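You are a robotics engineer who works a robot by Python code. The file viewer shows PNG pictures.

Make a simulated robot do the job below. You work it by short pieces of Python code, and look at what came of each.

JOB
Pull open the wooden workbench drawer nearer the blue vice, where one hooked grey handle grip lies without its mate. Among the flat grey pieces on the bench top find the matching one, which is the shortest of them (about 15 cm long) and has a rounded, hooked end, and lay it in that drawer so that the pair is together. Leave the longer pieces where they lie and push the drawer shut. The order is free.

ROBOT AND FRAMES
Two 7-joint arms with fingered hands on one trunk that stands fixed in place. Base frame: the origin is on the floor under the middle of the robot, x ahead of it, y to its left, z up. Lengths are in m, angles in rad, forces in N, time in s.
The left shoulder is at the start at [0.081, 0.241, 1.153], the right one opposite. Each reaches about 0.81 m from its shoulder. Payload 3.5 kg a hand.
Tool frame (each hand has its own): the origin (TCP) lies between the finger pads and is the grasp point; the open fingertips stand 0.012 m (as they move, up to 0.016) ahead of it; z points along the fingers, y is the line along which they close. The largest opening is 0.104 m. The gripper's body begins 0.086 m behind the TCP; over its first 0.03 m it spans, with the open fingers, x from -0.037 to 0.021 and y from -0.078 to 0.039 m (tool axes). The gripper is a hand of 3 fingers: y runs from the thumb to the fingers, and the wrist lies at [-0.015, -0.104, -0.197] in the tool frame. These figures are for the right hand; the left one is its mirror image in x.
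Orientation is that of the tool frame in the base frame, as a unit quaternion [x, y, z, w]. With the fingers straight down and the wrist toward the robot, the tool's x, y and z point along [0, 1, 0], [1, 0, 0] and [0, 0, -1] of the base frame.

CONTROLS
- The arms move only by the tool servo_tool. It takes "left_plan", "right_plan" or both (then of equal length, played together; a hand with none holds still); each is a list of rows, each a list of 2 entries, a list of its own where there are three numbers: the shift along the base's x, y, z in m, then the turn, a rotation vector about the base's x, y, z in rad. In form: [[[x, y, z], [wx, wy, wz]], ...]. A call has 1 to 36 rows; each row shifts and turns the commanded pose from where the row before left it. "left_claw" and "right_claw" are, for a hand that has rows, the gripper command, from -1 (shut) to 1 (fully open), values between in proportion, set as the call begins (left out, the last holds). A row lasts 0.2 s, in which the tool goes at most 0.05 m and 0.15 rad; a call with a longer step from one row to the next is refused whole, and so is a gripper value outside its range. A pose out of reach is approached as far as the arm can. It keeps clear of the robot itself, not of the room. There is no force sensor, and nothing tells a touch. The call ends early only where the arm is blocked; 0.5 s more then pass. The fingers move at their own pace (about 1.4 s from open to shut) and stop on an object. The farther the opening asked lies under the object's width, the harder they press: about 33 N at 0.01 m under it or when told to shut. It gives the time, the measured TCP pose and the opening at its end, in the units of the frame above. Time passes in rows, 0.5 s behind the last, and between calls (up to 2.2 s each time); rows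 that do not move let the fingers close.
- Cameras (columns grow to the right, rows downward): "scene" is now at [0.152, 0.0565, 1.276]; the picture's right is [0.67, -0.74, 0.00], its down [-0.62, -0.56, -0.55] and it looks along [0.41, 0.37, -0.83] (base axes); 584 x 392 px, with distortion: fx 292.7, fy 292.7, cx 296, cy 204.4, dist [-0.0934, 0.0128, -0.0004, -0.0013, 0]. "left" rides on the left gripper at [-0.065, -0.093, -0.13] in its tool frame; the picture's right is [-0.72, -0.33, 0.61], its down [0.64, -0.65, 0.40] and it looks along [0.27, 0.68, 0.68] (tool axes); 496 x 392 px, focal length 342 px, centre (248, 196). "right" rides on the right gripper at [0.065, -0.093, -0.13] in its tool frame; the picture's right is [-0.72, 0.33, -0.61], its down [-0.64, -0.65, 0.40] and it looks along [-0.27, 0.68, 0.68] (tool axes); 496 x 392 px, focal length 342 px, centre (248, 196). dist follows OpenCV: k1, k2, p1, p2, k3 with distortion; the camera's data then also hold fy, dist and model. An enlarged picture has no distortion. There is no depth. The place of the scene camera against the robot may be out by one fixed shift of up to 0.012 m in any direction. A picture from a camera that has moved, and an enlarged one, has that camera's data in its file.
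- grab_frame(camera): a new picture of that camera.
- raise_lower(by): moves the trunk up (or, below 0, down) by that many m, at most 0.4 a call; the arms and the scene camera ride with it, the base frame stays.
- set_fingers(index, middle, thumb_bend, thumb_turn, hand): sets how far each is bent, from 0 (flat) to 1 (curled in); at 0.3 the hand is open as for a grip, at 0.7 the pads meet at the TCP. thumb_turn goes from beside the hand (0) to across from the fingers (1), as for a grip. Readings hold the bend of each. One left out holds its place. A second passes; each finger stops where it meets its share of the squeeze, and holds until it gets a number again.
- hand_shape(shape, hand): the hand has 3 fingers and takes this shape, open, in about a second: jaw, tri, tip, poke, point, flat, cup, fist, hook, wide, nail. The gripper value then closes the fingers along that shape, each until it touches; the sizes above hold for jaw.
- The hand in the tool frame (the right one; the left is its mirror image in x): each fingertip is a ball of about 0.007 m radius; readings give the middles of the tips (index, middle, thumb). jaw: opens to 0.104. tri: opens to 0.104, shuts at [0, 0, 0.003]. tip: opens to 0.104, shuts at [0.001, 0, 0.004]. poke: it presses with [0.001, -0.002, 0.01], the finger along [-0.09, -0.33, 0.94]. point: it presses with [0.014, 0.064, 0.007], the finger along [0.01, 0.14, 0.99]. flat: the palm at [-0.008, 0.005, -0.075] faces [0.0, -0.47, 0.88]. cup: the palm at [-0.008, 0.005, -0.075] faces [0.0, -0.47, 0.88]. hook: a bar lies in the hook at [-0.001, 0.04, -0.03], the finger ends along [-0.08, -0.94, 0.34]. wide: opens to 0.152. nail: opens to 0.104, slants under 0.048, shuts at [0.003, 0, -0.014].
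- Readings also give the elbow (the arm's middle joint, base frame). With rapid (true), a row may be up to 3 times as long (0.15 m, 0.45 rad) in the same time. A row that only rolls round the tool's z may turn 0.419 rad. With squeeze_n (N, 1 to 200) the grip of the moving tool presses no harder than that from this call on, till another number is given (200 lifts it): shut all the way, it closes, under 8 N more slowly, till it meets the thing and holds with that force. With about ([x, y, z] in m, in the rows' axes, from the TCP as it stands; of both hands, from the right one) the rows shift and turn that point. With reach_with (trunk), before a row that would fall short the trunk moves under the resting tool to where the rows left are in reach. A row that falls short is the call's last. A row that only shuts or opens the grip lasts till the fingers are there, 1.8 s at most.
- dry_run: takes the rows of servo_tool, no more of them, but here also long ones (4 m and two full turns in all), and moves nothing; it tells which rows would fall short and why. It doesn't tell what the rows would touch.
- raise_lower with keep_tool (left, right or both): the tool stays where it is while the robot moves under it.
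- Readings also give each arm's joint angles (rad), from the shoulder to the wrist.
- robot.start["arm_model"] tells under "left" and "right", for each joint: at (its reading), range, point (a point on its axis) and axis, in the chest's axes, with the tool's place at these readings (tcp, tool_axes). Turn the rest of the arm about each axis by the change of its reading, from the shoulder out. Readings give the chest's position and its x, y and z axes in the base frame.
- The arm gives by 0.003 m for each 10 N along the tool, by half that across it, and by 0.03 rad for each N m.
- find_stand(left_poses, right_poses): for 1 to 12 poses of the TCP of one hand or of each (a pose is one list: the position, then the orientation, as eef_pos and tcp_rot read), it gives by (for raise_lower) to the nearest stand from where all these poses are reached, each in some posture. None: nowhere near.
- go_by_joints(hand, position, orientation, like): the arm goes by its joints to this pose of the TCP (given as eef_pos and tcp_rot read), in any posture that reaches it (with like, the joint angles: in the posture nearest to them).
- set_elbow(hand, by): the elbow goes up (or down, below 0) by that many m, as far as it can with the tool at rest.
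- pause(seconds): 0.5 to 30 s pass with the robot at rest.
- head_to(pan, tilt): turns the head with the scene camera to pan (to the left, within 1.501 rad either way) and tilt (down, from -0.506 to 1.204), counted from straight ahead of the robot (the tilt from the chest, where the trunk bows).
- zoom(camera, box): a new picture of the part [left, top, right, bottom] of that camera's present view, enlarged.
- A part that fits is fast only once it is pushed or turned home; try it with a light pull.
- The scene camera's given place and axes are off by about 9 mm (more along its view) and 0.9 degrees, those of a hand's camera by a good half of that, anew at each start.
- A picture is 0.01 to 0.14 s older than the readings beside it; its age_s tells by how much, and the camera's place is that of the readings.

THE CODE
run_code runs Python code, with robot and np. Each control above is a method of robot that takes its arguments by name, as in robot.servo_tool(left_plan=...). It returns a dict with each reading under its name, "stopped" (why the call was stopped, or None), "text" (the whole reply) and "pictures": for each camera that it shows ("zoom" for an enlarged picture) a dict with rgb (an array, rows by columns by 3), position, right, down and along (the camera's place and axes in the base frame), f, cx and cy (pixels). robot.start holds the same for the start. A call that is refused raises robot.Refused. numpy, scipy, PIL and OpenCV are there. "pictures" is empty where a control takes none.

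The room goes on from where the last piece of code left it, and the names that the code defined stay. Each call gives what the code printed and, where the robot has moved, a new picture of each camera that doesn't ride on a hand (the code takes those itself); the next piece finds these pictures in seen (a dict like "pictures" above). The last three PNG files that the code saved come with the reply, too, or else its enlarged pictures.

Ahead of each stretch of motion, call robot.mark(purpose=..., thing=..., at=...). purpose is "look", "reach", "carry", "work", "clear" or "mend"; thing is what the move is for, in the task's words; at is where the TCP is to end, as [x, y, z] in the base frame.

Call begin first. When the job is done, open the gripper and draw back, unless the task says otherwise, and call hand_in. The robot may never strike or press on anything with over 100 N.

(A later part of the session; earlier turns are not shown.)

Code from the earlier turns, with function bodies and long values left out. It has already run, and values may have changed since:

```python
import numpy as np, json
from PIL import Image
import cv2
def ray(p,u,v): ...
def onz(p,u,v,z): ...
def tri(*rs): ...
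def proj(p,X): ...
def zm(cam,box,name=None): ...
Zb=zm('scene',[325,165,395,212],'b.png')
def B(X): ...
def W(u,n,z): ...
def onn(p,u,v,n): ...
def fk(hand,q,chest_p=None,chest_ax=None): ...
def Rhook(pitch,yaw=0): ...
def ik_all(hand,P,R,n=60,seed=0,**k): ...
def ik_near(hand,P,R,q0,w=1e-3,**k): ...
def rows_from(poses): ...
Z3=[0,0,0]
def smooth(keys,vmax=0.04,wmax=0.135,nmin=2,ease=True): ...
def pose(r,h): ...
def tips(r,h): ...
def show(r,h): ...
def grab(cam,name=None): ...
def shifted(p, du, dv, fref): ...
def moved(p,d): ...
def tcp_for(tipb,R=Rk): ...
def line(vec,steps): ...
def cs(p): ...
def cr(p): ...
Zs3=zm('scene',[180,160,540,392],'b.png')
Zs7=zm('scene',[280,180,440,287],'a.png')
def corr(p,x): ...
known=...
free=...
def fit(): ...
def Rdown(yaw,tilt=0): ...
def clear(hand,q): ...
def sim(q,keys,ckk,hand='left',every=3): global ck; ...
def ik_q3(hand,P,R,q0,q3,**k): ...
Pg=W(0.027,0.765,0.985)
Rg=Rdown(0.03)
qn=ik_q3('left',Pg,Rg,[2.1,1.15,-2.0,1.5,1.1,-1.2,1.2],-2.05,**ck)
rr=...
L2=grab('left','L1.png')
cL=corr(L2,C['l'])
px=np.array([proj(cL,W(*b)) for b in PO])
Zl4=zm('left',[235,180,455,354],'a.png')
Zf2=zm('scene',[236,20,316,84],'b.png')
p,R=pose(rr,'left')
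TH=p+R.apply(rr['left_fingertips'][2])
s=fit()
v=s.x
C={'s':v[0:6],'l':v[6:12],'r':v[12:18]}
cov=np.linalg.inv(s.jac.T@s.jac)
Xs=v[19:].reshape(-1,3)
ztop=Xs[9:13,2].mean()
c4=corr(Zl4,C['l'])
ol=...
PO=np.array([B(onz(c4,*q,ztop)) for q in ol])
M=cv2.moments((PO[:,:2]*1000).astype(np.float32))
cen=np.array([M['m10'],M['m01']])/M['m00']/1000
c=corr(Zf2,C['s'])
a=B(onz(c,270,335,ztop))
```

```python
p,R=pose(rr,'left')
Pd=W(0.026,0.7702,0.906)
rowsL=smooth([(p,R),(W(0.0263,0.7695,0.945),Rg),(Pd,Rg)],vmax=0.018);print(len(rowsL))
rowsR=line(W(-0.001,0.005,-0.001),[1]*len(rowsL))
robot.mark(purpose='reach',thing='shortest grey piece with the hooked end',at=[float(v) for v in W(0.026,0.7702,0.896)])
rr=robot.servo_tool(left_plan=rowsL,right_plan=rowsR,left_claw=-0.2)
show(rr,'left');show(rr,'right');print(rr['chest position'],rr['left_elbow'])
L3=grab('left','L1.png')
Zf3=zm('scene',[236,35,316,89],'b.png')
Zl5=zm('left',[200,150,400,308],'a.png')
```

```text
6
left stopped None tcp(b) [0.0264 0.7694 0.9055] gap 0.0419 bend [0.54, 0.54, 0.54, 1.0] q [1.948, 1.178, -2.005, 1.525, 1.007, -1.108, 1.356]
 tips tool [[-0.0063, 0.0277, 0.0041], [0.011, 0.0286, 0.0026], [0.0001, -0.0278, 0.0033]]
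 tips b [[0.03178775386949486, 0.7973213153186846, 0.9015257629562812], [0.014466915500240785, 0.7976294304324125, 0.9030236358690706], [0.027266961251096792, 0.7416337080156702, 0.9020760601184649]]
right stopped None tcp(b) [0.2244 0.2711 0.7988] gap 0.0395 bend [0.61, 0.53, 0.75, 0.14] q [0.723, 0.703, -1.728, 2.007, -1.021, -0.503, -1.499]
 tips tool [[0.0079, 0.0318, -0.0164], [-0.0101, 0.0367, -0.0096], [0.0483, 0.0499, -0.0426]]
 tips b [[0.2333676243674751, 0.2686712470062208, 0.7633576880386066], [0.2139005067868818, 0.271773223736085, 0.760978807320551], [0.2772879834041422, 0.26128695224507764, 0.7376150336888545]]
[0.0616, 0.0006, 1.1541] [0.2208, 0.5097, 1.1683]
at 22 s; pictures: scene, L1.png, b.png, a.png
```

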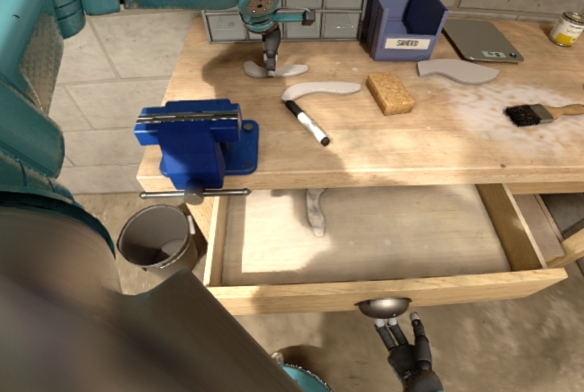

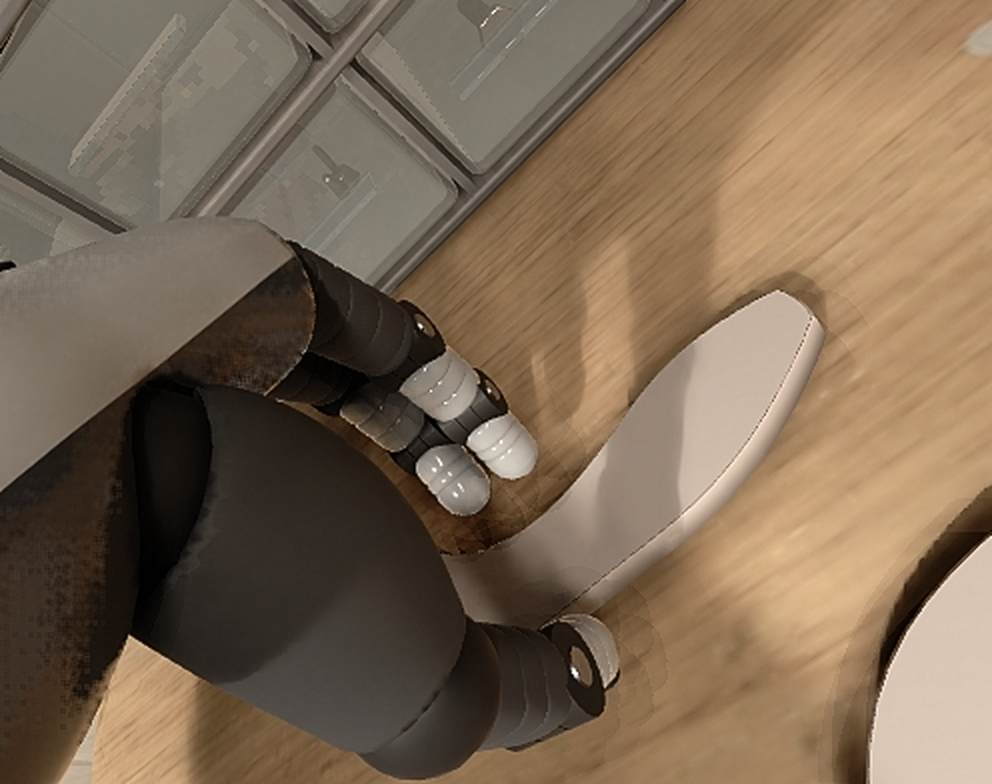

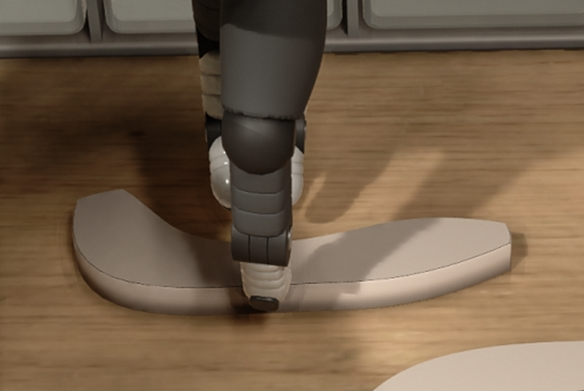

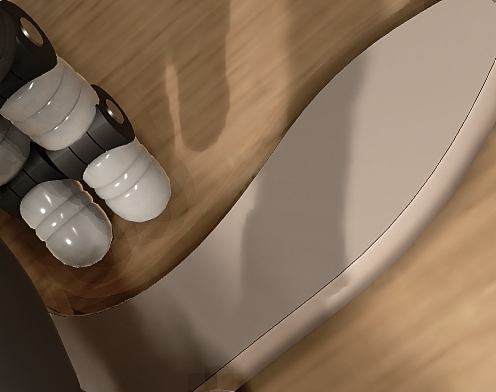

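```python
p,R=pose(rr,'left');T=[p+R.apply(t) for t in rr['left_fingertips']]
print([proj(corr(Zl5,C['l']),t) for t in T[:2]],proj(corr(Zf3,C['s']),T[2]))
known+= [('l',Zl5,(140,191),T[0],3),('l',Zl5,(81,237),T[1],3)]
free[11][0].append(('l',L3,(779/2-.25,290/2-.25)));free[12][0].append(('l',L3,(811/2-.25,315/2-.25)))
s=fit();v=s.x;C={'s':v[0:6],'l':v[6:12],'r':v[12:18]}
print(C,v[18],'rms',np.sqrt(np.mean(s.fun**2)),np.abs(s.fun).max())
Xs=v[19:].reshape(-1,3)
for X in Xs[9:13]: print(B(X))
ztop=Xs[9:13,2].mean()
print([B(onz(corr(Zl5,C['l']),*q,ztop)) for q in[(100,310),(160,280),(210,232),(220,370),(280,324),(340,273)]])
```

```text
[array([145.8723, 187.7591]), array([ 83.451 , 231.7676])] [265.8774 288.0805]
{'s': array([-0.0013, -0.0043,  0.0053, -0.0053, -0.002 , -0.0097]), 'l': array([-0.0049, -0.0035,  0.0074,  0.0013,  0.0029,  0.0098]), 'r': array([-0.0034,  0.0013, -0.0018, -0.0055,  0.0006, -0.0016])} 0.8845728652521743 rms 0.6446375541205063 2.239586038947885
[-0.0393  0.8111  0.8916]
[-0.024   0.8155  0.8933]
[0.1077 0.7916 0.8934]
[0.1089 0.781  0.8928]
[array([0.0063, 0.7859, 0.8928]), array([0.0227, 0.7825, 0.8928]), array([0.0377, 0.7844, 0.8928]), array([0.0269, 0.758 , 0.8928]), array([0.042 , 0.7585, 0.8928]), array([0.0568, 0.7598, 0.8928])]
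at 22 s; pictures: none, as the robot has not moved
```

```python
p,R=pose(rr,'left')
robot.mark(purpose='reach',thing='shortest grey piece with the hooked end',at=[float(v) for v in p+W(0,0.0006,-0.0133)])
rr=robot.servo_tool(left_plan=line(W(0,0.0006,-0.0133),[3,2,1]));show(rr,'left')
rr=robot.servo_tool(left_plan=[[Z3,Z3]],left_claw=-1,squeeze_n=12);show(rr,'left')
L4=grab('left','L1.png')
Zf4=zm('scene',[236,35,316,89],'b.png')
```

```text
left stopped None tcp(b) [0.0259 0.7703 0.8933] gap 0.0412 bend [0.54, 0.54, 0.55, 1.0] q [1.916, 1.171, -2.007, 1.511, 0.993, -1.08, 1.374]
 tips tool [[-0.0063, 0.0277, 0.0041], [0.011, 0.0286, 0.0026], [0.0001, -0.0293, 0.0033]]
 tips b [[0.03128770499766883, 0.7982278216655364, 0.8893115867750577], [0.013962974973348544, 0.7985375382934922, 0.890763415000015], [0.026815768047678164, 0.7410416884830824, 0.8899014609598993]]
left stopped None tcp(b) [0.026  0.7704 0.8932] gap 0.0212 bend [0.62, 0.62, 0.62, 1.0] q [1.916, 1.171, -2.007, 1.511, 0.993, -1.08, 1.374]
 tips tool [[-0.0054, 0.017, 0.0038], [0.0113, 0.0186, 0.0041], [-0.0005, -0.0188, 0.0031]]
 tips b [[0.030818523092385267, 0.7875744659400423, 0.88947303219432], [0.01407490465611572, 0.7886102672376037, 0.8891290011890487], [0.02712942696482624, 0.75162713126983, 0.8900384522765433]]
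at 25 s; pictures: scene, L1.png, b.png
```

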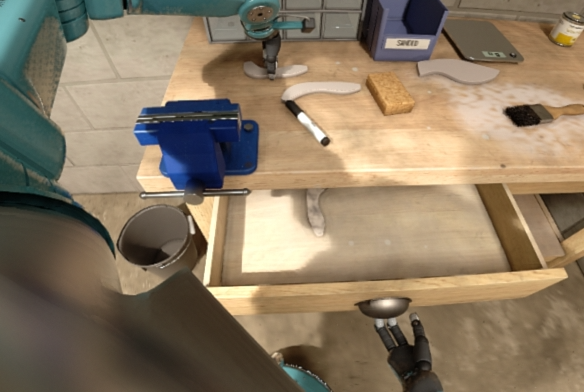

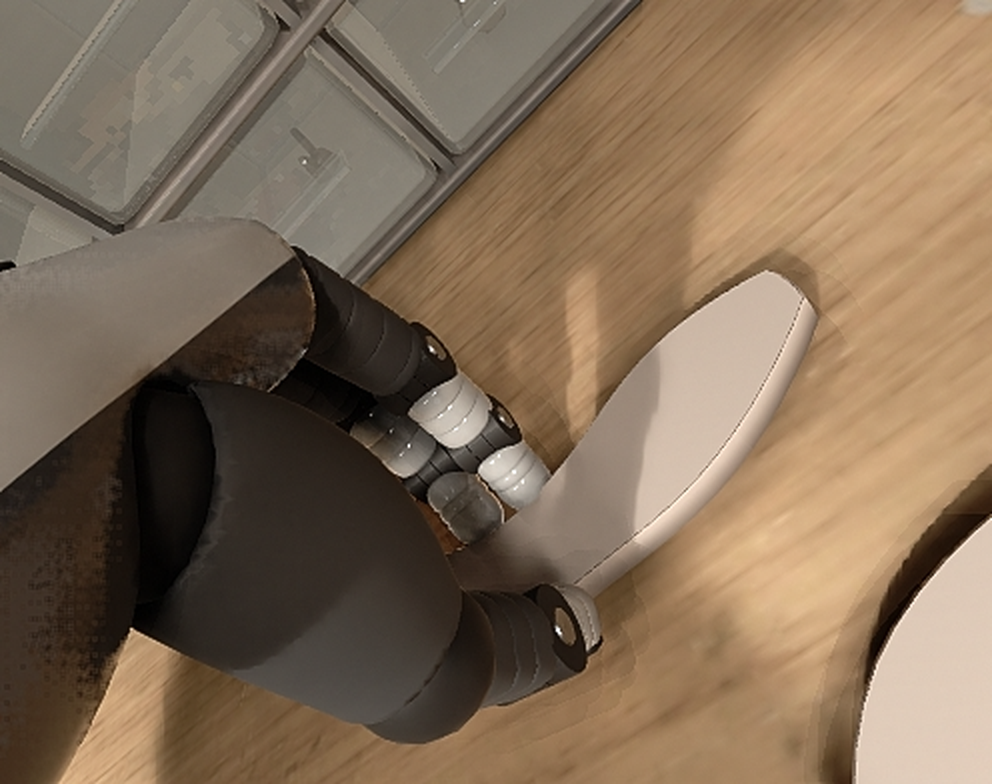

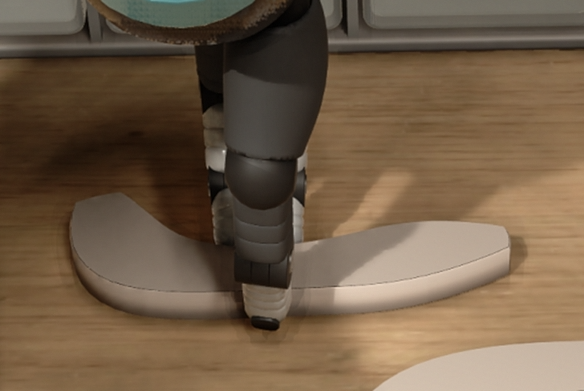

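```python
p,R=pose(rr,'left');z_grasp=p[2]
robot.mark(purpose='carry',thing='shortest grey piece with the hooked end',at=[float(v) for v in W(0.22,0.41,0.73)])
rr=robot.servo_tool(left_plan=line(W(0.002,-0.002,0.042),[6,8,12,16]));show(rr,'left');print(rr['left_elbow'])
L5=grab('left','L1.png')
Zf5=zm('scene',[226,25,326,92],'b.png')
```

```text
left stopped None tcp(b) [0.0283 0.77   0.9349] gap 0.0209 bend [0.62, 0.62, 0.62, 1.0] q [2.002, 1.176, -1.991, 1.529, 1.044, -1.164, 1.312]
 tips tool [[-0.0056, 0.0163, 0.0039], [0.0113, 0.0186, 0.0041], [-0.0005, -0.0188, 0.0031]]
 tips b [[0.033298731747996434, 0.786507620907904, 0.9311007496269865], [0.016330539348027213, 0.7882363437072333, 0.9309219643907181], [0.029388311819994163, 0.751250966214446, 0.9316811941229883]]
[0.2224, 0.5105, 1.1764]
at 26 s; pictures: scene, L1.png, b.png
```

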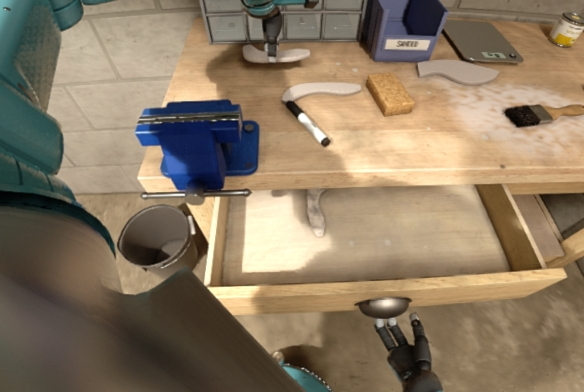

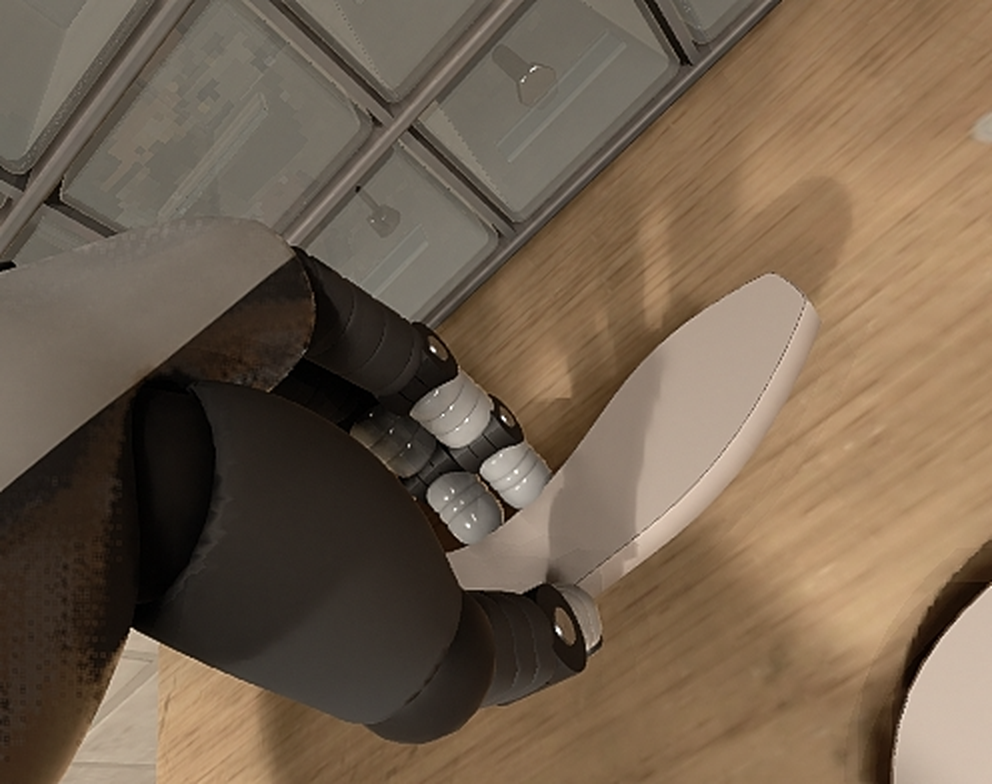

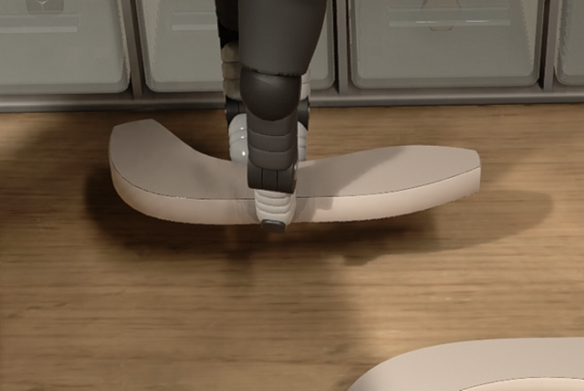

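```python
Sn=corr(seen['scene'],C['s'])
print('edge',B(onz(corr(Zb,C['s']),290,55,0.882)),'rim inner',B(onz(corr(Zs3,C['s']),300,188,0.82)),'rim outer',B(onz(corr(Zs3,C['s']),300,202,0.82)))
p,R=pose(rr,'left');Rp=Rdown(-0.1)
keys=[(p,R),(W(0.08,0.72,0.962),Rdown(0)),(W(0.19,0.56,0.962),Rdown(-0.06)),(W(0.222,0.42,0.935),Rp),(W(0.225,0.40,0.87),Rp)]
rows=smooth(keys,vmax=0.035);print(len(rows))
d=robot.dry_run(left_plan=rows+line([0,0,-0.15],[1]*5));print(d['text'])
assert 'every row' in d['text']
robot.mark(purpose='carry',thing='shortest grey piece with the hooked end',at=[float(v) for v in W(0.225,0.40,0.73)])
rr=robot.servo_tool(left_plan=rows);show(rr,'left');print('elbow',B(rr['left_elbow']))
L6=grab('left','L1.png');R6=grab('right','R1.png')
```

```text
edge [0.1852 0.4795 0.882 ] rim inner [0.1985 0.3065 0.82  ] rim outer [0.1958 0.2914 0.82  ]
15
every row is in reach
left fingertips at the last pose, as now bent (base frame): [[0.46, 0.122, 0.717], [0.45, 0.136, 0.717], [0.428, 0.104, 0.718]]
left stopped None tcp(b) [0.2237 0.3981 0.872 ] gap 0.0206 bend [0.62, 0.61, 0.62, 1.0] q [1.819, 0.374, -1.951, 2.122, 1.031, -1.737, 2.47]
 tips tool [[-0.0056, 0.0163, 0.0039], [0.0113, 0.0186, 0.0041], [-0.0005, -0.0188, 0.0031]]
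 tips b [[0.2308097114038768, 0.4137564756813276, 0.8681239468825522], [0.21419879488612317, 0.41762188787091614, 0.8678481914749898], [0.22245612481344326, 0.37928518681335305, 0.8689035845270916]]
elbow [0.0242 0.4897 1.1638]
at 30 s; pictures: scene, L1.png, R1.png
```

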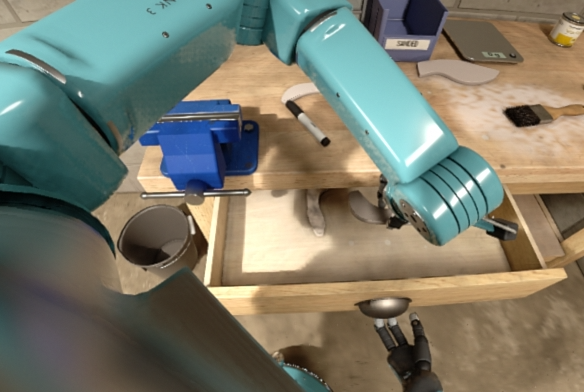

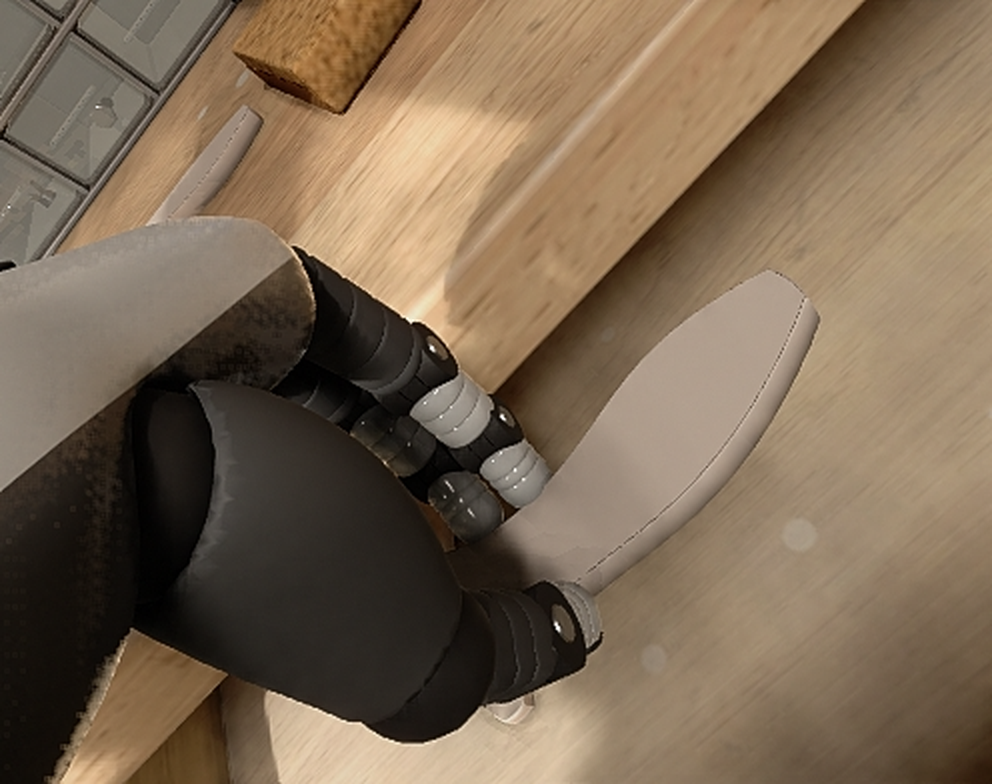

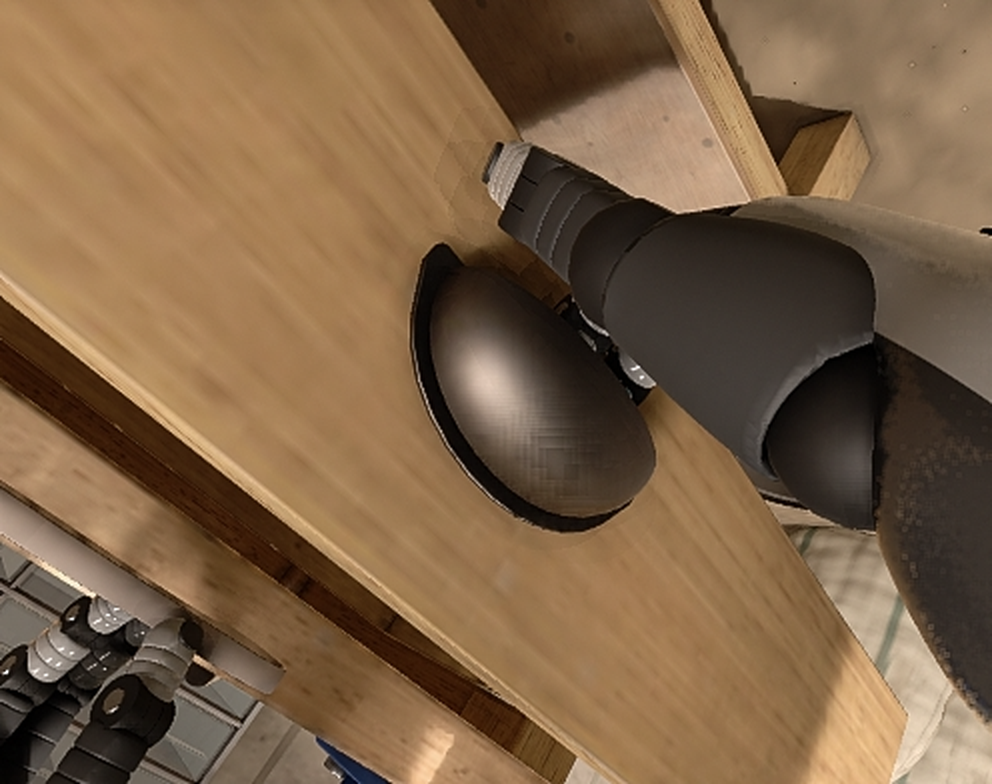

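```python
cS=corr(Zs7,C['s']);cL=corr(L6,C['l'])
for a,b in(((253,226),(654,657)),((385,223),(799,535)),((142,194),(513,712))):
    X,e=tri(ray(cS,*a),ray(cL,b[0]/2-.25,b[1]/2-.25));print(B(X),e)
ck=dict(chest_p=rr['chest position'],chest_ax=rr['chest axes'])
p,R=pose(rr,'left');q=np.array(rr['left_joint angles']);print(B(fk('left',q,**ck)[2][3]))
keys=[(p,Rp),(W(0.222,0.40,0.725),Rp)]
sim(q,keys,ck,every=10)
for q3 in(-2.1,-2.2):
    q2=ik_q3('left',p,Rp,q,q3,**ck);print(q3,B(fk('left',q2,**ck)[2][3]));sim(q2,keys,ck,every=10)
```

```text
[0.1877 0.4202 0.7209] [0.0, 0.0]
[0.2656 0.4195 0.7215] [0.0005, 0.0005]
[0.1226 0.4371 0.7326] [0.0003, 0.0003]
[0.0244 0.4937 1.1634]
   [0.22 0.4  0.85] [ 1.79  0.36 -1.98  2.11  0.99 -1.72  2.48] err 0.0 elb [0.03 0.49 1.15] ('vice', 0.138)
   [0.22 0.4  0.72] [ 1.53  0.28 -2.16  1.85  0.74 -1.55  2.54] err 0.0 elb [0.04 0.47 1.07] ('vice', 0.076)
-2.1 [0.0382 0.4809 1.2048]
   [0.22 0.4  0.85] [ 1.93  0.29 -2.13  2.11  1.08 -1.58  2.56] err 0.0 elb [0.04 0.48 1.19] ('vice', 0.168)
   [0.22 0.4  0.72] [ 1.65  0.19 -2.3   1.85  0.83 -1.45  2.65] err 0.0 elb [0.06 0.46 1.1 ] ('dfront', 0.1)
-2.2 [0.0485 0.4669 1.2322]
   [0.22 0.4  0.85] [ 2.03  0.23 -2.23  2.11  1.14 -1.47  2.62] err 0.0 elb [0.05 0.47 1.22] ('vice', 0.187)
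   [0.22 0.4  0.72] [ 1.72  0.12 -2.39  1.85  0.89 -1.37  2.72] err 0.0 elb [0.08 0.45 1.12] ('dfront', 0.1)
at 30 s; pictures: none, as the robot has not moved
```

```python
robot.mark(purpose='carry',thing='shortest grey piece with the hooked end',at=[float(v) for v in W(0.215,0.405,0.733)])
rr=robot.set_elbow(hand='left',by=0.05);show(rr,'left');print('elbow',B(rr['left_elbow']))
p,R=pose(rr,'left')
keys=[(p,R),(W(0.222,0.401,0.80),Rp),(W(0.218,0.405,0.765),Rp)]
rows=smooth(keys,vmax=0.025)
d=robot.dry_run(left_plan=rows+line([0,0,-0.033],[1]*2));print(d['text'])
assert 'every row' in d['text'] and rr['left_elbow'][2]>1.19
rr=robot.servo_tool(left_plan=rows);show(rr,'left');print('elbow',B(rr['left_elbow']))
L7=grab('left','L1.png');R7=grab('right','R1.png')
```

```text
left stopped None tcp(b) [0.2234 0.398  0.8718] gap 0.0204 bend [0.62, 0.61, 0.62, 1.0] q [2.007, 0.284, -2.135, 2.126, 1.143, -1.553, 2.567]
 tips tool [[-0.0056, 0.0163, 0.0039], [0.0113, 0.0186, 0.0041], [-0.0005, -0.0188, 0.0031]]
 tips b [[0.23052691060935618, 0.4137516063262899, 0.8679239468825523], [0.21391599409160256, 0.4176170185158784, 0.8676481914749898], [0.22217332401892265, 0.37928031745831536, 0.8687035845270916]]
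elbow [0.0424 0.4769 1.2143]
every row is in reach
left fingertips at the last pose, as now bent (base frame): [[0.461, 0.131, 0.727], [0.452, 0.145, 0.727], [0.429, 0.113, 0.728]]
left stopped None tcp(b) [0.2199 0.4032 0.7636] gap 0.0204 bend [0.62, 0.61, 0.62, 1.0] q [1.646, 0.307, -2.155, 1.958, 0.817, -1.574, 2.546]
 tips tool [[-0.0056, 0.0163, 0.0039], [0.0113, 0.0186, 0.0041], [-0.0005, -0.0188, 0.0031]]
 tips b [[0.2271524965062455, 0.4188690905614497, 0.7596999999999999], [0.21057226941894164, 0.4228685992479553, 0.7595], [0.21852440838476875, 0.3844659497837819, 0.7605]]
elbow [0.0358 0.4824 1.1079]
at 33 s; pictures: scene, L1.png, R1.png
```

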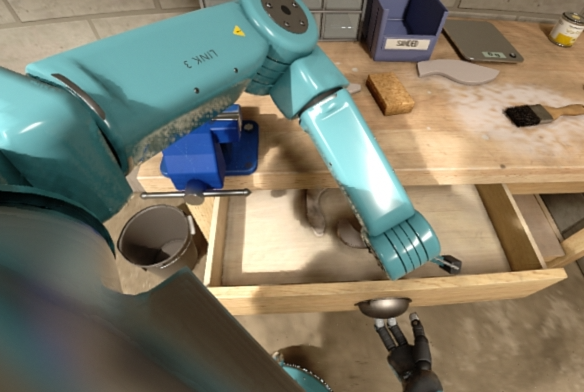

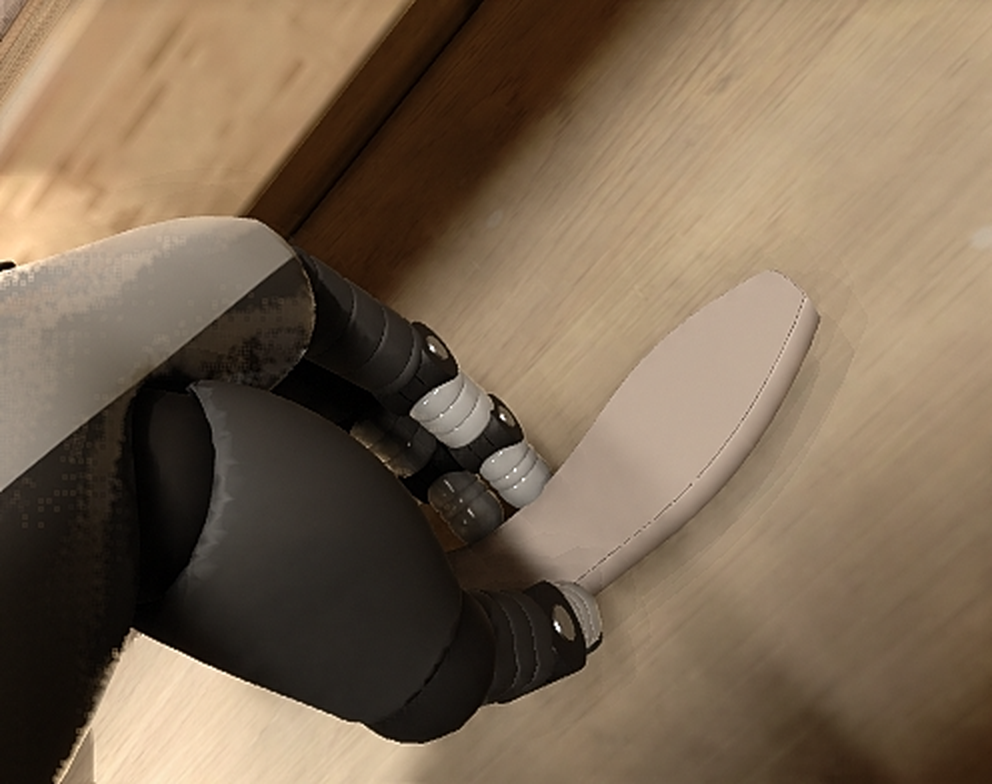

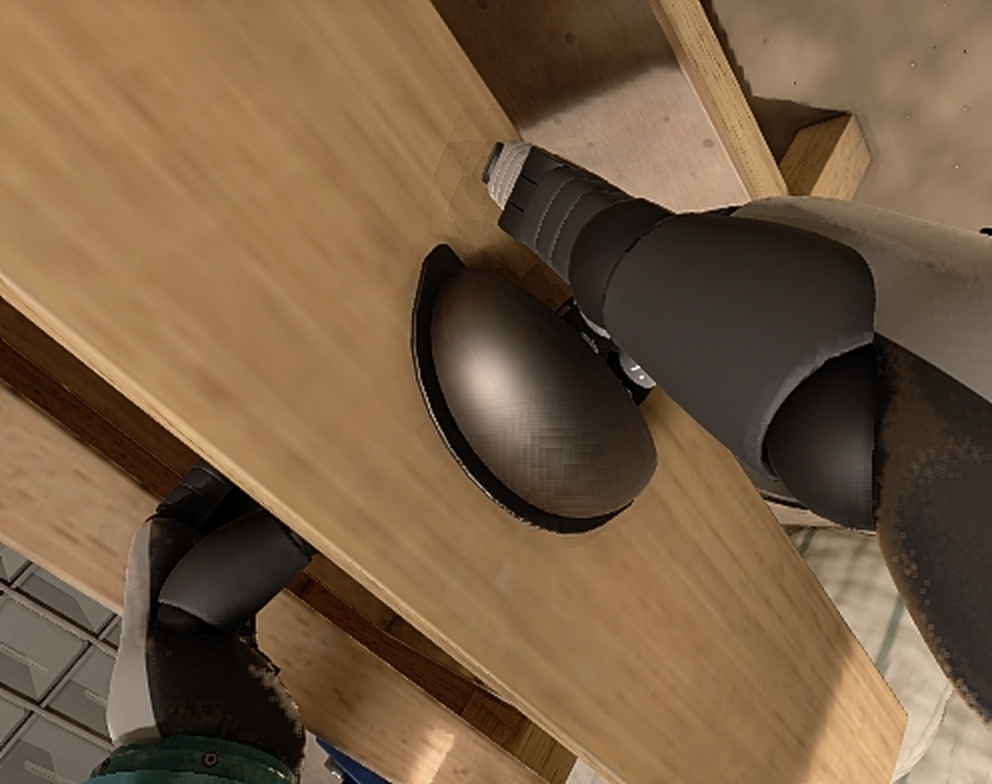

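```python
p,R=pose(rr,'left');Pp=W(0.216,0.411,0.7332)
robot.mark(purpose='carry',thing='shortest grey piece with the hooked end',at=[float(v) for v in Pp])
rr=robot.servo_tool(left_plan=line(Pp-p,[10,10,6,4]));show(rr,'left');print('elbow',B(rr['left_elbow']),rr['chest position'])
L8=grab('left','L1.png')
Zs8=zm('scene',[280,170,440,277],'a.png')
```

```text
left stopped None tcp(b) [0.2164 0.4136 0.7347] gap 0.0211 bend [0.62, 0.61, 0.62, 1.0] q [1.548, 0.33, -2.147, 1.881, 0.724, -1.548, 2.508]
 tips tool [[-0.0056, 0.0163, 0.0039], [0.0113, 0.0186, 0.0041], [-0.0005, -0.0188, 0.0031]]
 tips b [[0.22362051962119472, 0.42925493054525093, 0.7308], [0.20705104100880736, 0.4332987379731138, 0.7306], [0.2149005150062533, 0.39487497243714087, 0.7316]]
elbow [0.0239 0.4822 1.081 ] [0.0614, 0.0006, 1.1558]
at 34 s; pictures: scene, L1.png, a.png
```

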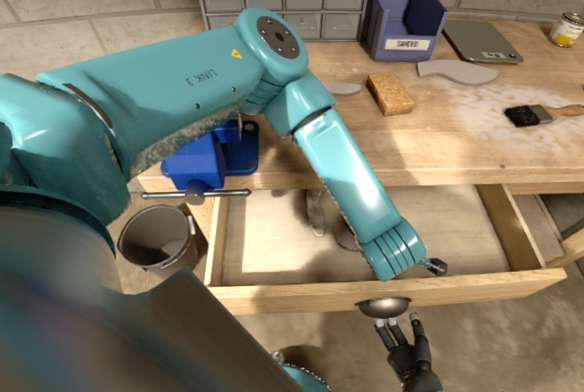

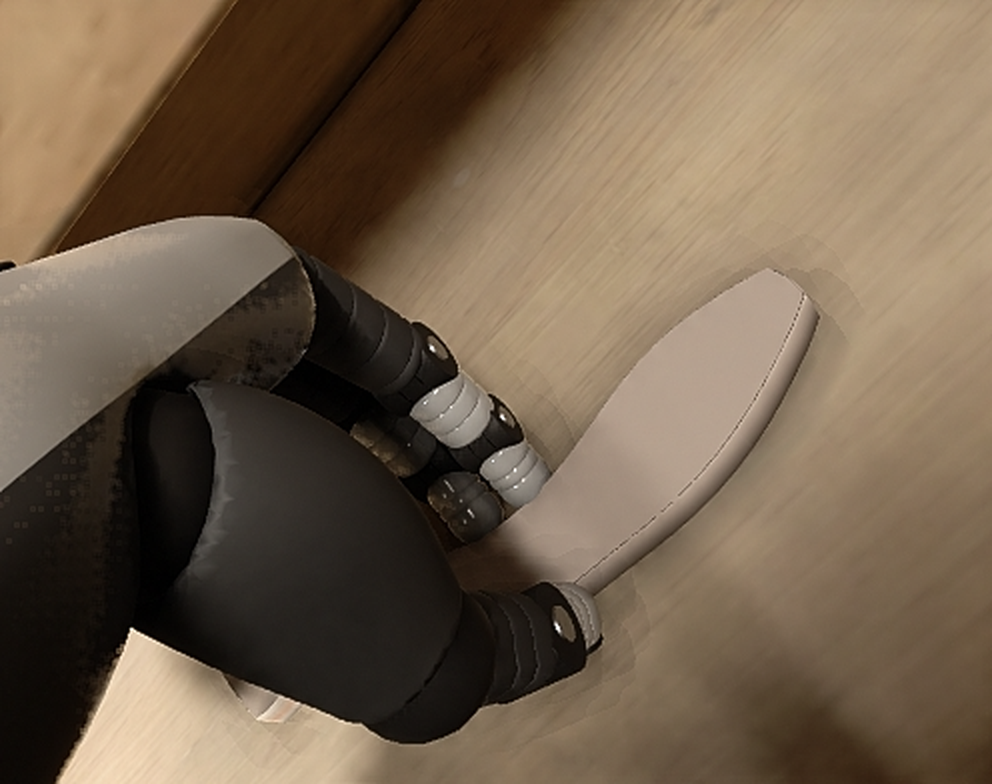

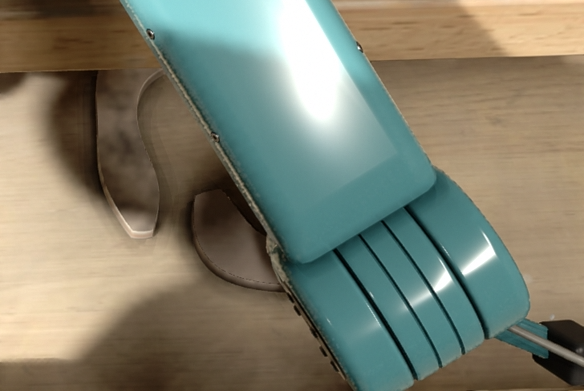

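```python
p,R=pose(rr,'left');Pe=W(0.07,0.58,1.07)
keys=[(p,R),(W(0.217,0.411,0.757),Rp),(W(0.22,0.398,0.80),Rp),(W(0.22,0.40,0.90),Rp),(W(0.19,0.47,1.0),Rdown(-0.2)),(Pe,Rdown(-0.35))]
rows=smooth(keys,vmax=0.038);print(len(rows))
d=robot.dry_run(left_plan=rows);print(d['text'])
sim(np.array(rr['left_joint angles']),keys,ck)
assert 'every row' in d['text']
robot.mark(purpose='clear',thing='shortest grey piece with the hooked end',at=[float(v) for v in Pe])
rr=robot.servo_tool(left_plan=[[Z3,Z3]],left_claw=-0.2);show(rr,'left')
assert rr['left_finger_gap']>0.035
rr=robot.servo_tool(left_plan=rows);show(rr,'left');show(rr,'right');print('elbow',B(rr['left_elbow']))
Zs9=zm('scene',[260,170,460,304],'a.png')
```

```text
14
every row is in reach
left fingertips at the last pose, as now bent (base frame): [[0.483, 0.355, 1.065], [0.477, 0.371, 1.065], [0.448, 0.346, 1.066]]
   [0.22 0.41 0.75] [ 1.59  0.34 -2.12  1.94  0.76 -1.59  2.51] err 0.0 elb [0.03 0.49 1.09] ('vice', 0.082)
   [0.22 0.4  0.87] [ 1.81  0.39 -1.94  2.14  1.02 -1.75  2.46] err 0.0 elb [0.02 0.5  1.16] ('vice', 0.143)
   [0.21 0.45 0.97] [ 2.03  0.61 -1.8   2.2   1.19 -1.75  2.16] err 0.0 elb [-0.05  0.51  1.22] ('vice', 0.186)
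   [0.14 0.51 1.04] [ 2.18  0.97 -1.74  2.25  1.24 -1.68  1.73] err 0.0 elb [-0.16  0.52  1.23] ('vice', 0.19)
   [0.07 0.58 1.07] [ 2.25  1.3  -1.71  2.19  1.27 -1.6   1.26] err 0.0 elb [-0.25  0.49  1.2 ] ('vice', 0.186)
left stopped None tcp(b) [0.216  0.4141 0.7317] gap 0.0398 bend [0.55, 0.57, 0.57, 1.0] q [1.546, 0.33, -2.147, 1.88, 0.724, -1.546, 2.508]
 tips tool [[-0.0065, 0.0271, 0.0027], [0.0103, 0.0248, 0.004], [-0.0012, -0.0217, 0.0022]]
 tips b [[0.2252286873186672, 0.44040839223212824, 0.729], [0.20828163357352633, 0.4398362302277024, 0.7277], [0.2149723789858064, 0.39240487007613123, 0.7295]]
left stopped None tcp(b) [0.067  0.5818 1.069 ] gap 0.0411 bend [0.53, 0.54, 0.55, 1.0] q [2.295, 1.302, -1.761, 2.189, 1.271, -1.581, 1.258]
 tips tool [[-0.0061, 0.0281, 0.0035], [0.0109, 0.0276, 0.0039], [0.0, -0.0289, 0.0028]]
 tips b [[0.08235476654470822, 0.6061428430497989, 1.065419099255707], [0.06621194118557366, 0.611493512537081, 1.064983754033668], [0.057101915976218415, 0.5546819552694566, 1.066296918727209]]
right stopped None tcp(b) [0.2242 0.2724 0.7992] gap 0.04 bend [0.59, 0.53, 0.75, 0.14] q [0.716, 0.702, -1.724, 1.998, -1.031, -0.497, -1.491]
 tips tool [[0.0091, 0.0329, -0.0172], [-0.0101, 0.0367, -0.0096], [0.0483, 0.0499, -0.0426]]
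 tips b [[0.23434830224987246, 0.2698876243614981, 0.7624235219910432], [0.2136149461451559, 0.2730414506962204, 0.7614129161898412], [0.2769283046139158, 0.2625653049350713, 0.7378445261430547]]
elbow [-0.256   0.4899  1.207 ]
at 39 s; pictures: scene, a.png
```

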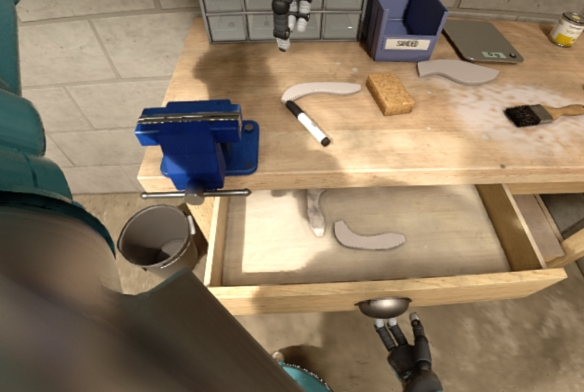

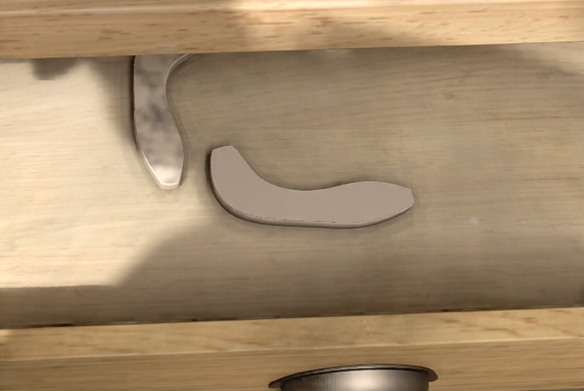

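```python
p,R=pose(rr,'right');push=W(-0.003,0.258,-0.002)
rows=line(push,[5,10,16,23,27,28,28,28,28,24,18,12,7,4])
d=robot.dry_run(right_plan=rows+line(W(0,0.012,0),[1])+line(W(0,-0.008,-0.027),[1]));print(d['text'])
assert 'every row' in d['text']
robot.mark(purpose='work',thing='drawer nearer the blue vice',at=[float(v) for v in p+push])
rr=robot.servo_tool(right_plan=rows);show(rr,'right');print(rr['chest position'])
R8=grab('right','R1.png')
Zb2=zm('scene',[325,165,395,212],'a.png')
Zc2=zm('scene',[440,150,584,247],'b.png')
```

```text
every row is in reach
right fingertips at the last pose, as now bent (base frame): [[0.54, 0.202, 0.733], [0.529, 0.218, 0.731], [0.566, 0.166, 0.709]]
right stopped None tcp(b) [0.2211 0.5271 0.795 ] gap 0.04 bend [0.6, 0.52, 0.75, 0.14] q [0.932, -0.021, -1.524, 1.049, -0.841, -0.138, -1.44]
 tips tool [[0.0091, 0.0329, -0.0172], [-0.0101, 0.0367, -0.0096], [0.0483, 0.0499, -0.0426]]
 tips b [[0.23119887917735393, 0.5243260698396555, 0.7582308432018521], [0.21045145036560003, 0.5273868707310947, 0.7572230259544459], [0.2737769313590324, 0.5169867121436326, 0.7336535508159099]]
[0.0607, 0.0002, 1.1565]
at 42 s; pictures: scene, R1.png, a.png, b.png
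```

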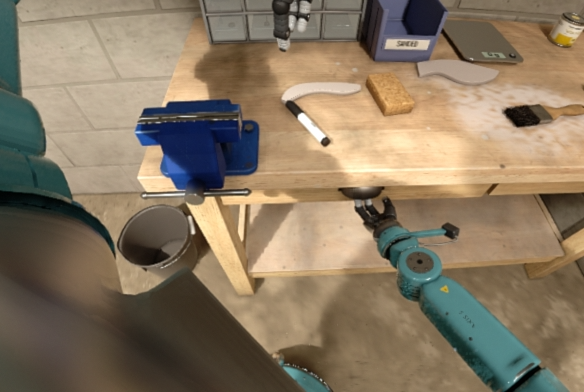

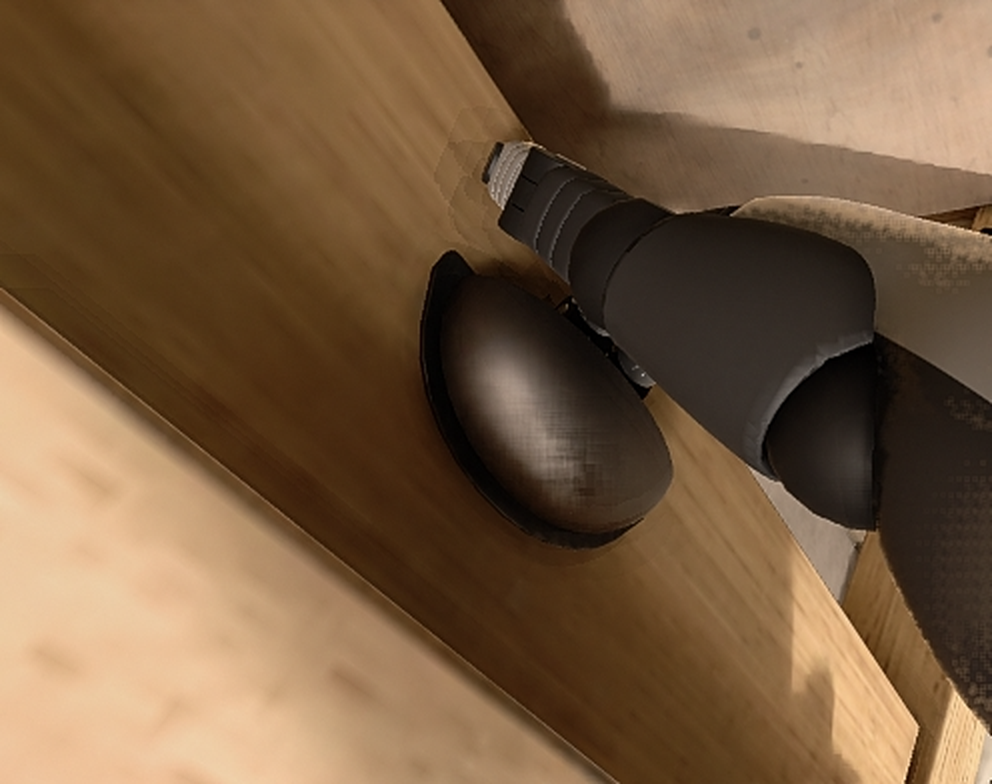

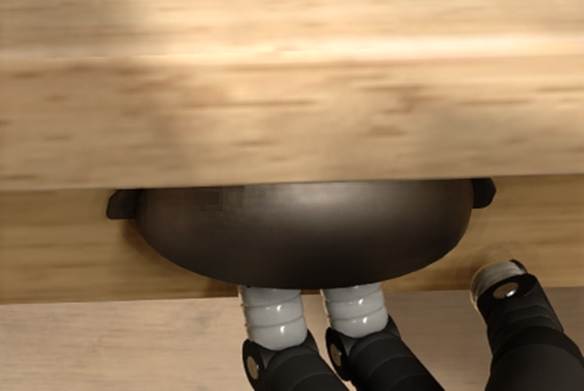

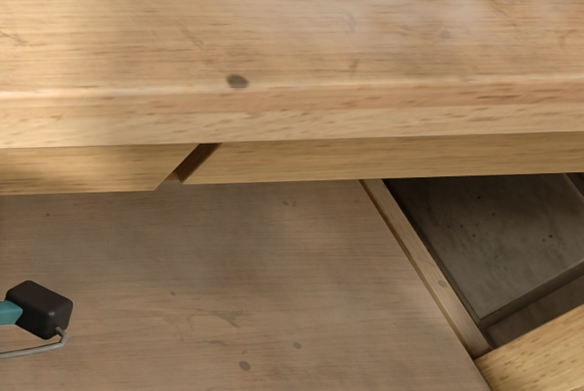

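```python
p,R=pose(rr,'right');push=W(0,0.0075,0)
robot.mark(purpose='work',thing='drawer nearer the blue vice',at=[float(v) for v in p+push])
rr=robot.servo_tool(right_plan=line(push,[3,2,1]));show(rr,'right');print(rr['chest position'])
Zb2=zm('scene',[325,165,395,212],'a.png')
Zc2=zm('scene',[440,150,584,247],'b.png')
```

```text
right stopped None tcp(b) [0.2202 0.5319 0.7923] gap 0.0396 bend [0.6, 0.54, 0.75, 0.14] q [0.935, -0.045, -1.513, 1.007, -0.848, -0.115, -1.433]
 tips tool [[0.0091, 0.0329, -0.0172], [-0.0104, 0.0349, -0.011], [0.0483, 0.0499, -0.0426]]
 tips b [[0.2302840548976306, 0.5288383922166121, 0.7555573812147287], [0.20975470940525126, 0.5299297899803502, 0.7557690993666053], [0.2728845063119482, 0.5213869017056428, 0.7310527524997023]]
[0.0604, -0.0008, 1.156]
at 43 s; pictures: scene, a.png, b.png
```

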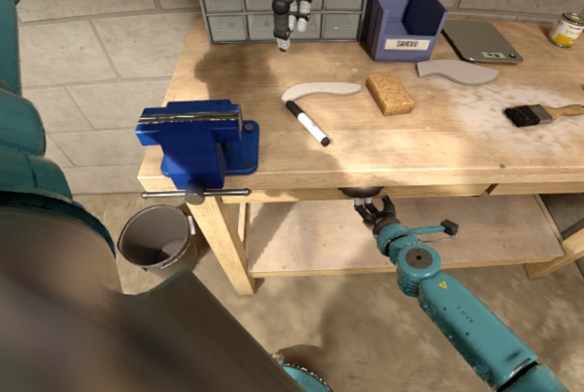

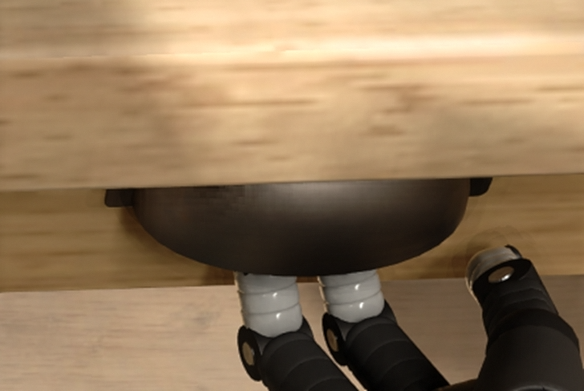

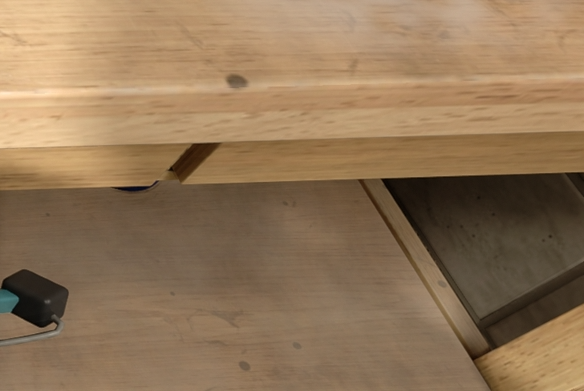

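```python
p,R=pose(rr,'right')
steps=[(0.001,-0.005,-0.003),(0,-0.002,-0.012),(0,0,-0.012),(0,-0.006,-0.005),(0.002,-0.02,0),(0.004,-0.03,0),(0.005,-0.035,0.004),(0.004,-0.03,0.006),(0.002,-0.015,0.004)]
rows=[[[float(v) for v in W(*s_)],Z3] for s_ in steps]
d=robot.dry_run(right_plan=rows);print(d['text'])
assert 'every row' in d['text']
robot.mark(purpose='clear',thing='drawer nearer the blue vice',at=[float(v) for v in p+W(*np.sum(steps,0))])
rr=robot.servo_tool(right_plan=rows,left_plan=[[Z3,Z3]]*len(rows),left_claw=1);show(rr,'right');show(rr,'left')
Zb3=zm('scene',[325,165,395,212],'a.png')
Z0c=zm('scene',[220,30,420,165],'b.png')
Sf=grab('scene')
a=robot.start['pictures']['scene']['rgb'];Image.fromarray(np.vstack([a[:220],Sf['rgb'][:220]])).resize((1168,880),Image.LANCZOS).save('c.png')
```

```text
every row is in reach
right fingertips at the last pose, as now bent (base frame): [[0.453, 0.092, 0.742], [0.441, 0.107, 0.742], [0.479, 0.056, 0.718]]
right stopped None tcp(b) [0.2397 0.3922 0.7804] gap 0.0398 bend [0.6, 0.52, 0.75, 0.14] q [0.791, 0.394, -1.576, 1.593, -0.871, -0.309, -1.524]
 tips tool [[0.0091, 0.0329, -0.0172], [-0.0096, 0.0369, -0.0098], [0.0483, 0.0499, -0.0426]]
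 tips b [[0.24990770828410344, 0.3895345729814565, 0.74365613895009], [0.22969093571578497, 0.3926936395115019, 0.7423323543831634], [0.29254410220994864, 0.38212633594702655, 0.7192009567376866]]
left stopped None tcp(b) [0.0689 0.5815 1.0686] gap 0.0947 bend [0.3, 0.3, 0.35, 0.97] q [2.295, 1.3, -1.761, 2.189, 1.271, -1.583, 1.26]
 tips tool [[-0.0064, 0.0586, 0.0026], [0.0117, 0.0592, 0.0034], [0.0, -0.0605, 0.0014]]
 tips b [[0.09490117262068724, 0.6344260785193426, 1.065834123411401], [0.07808870300974505, 0.641158479454125, 1.065043147283767], [0.04828565358685616, 0.524645148784892, 1.06736737219948]]
at 46 s; pictures: scene, a.png, b.png, c.png
```

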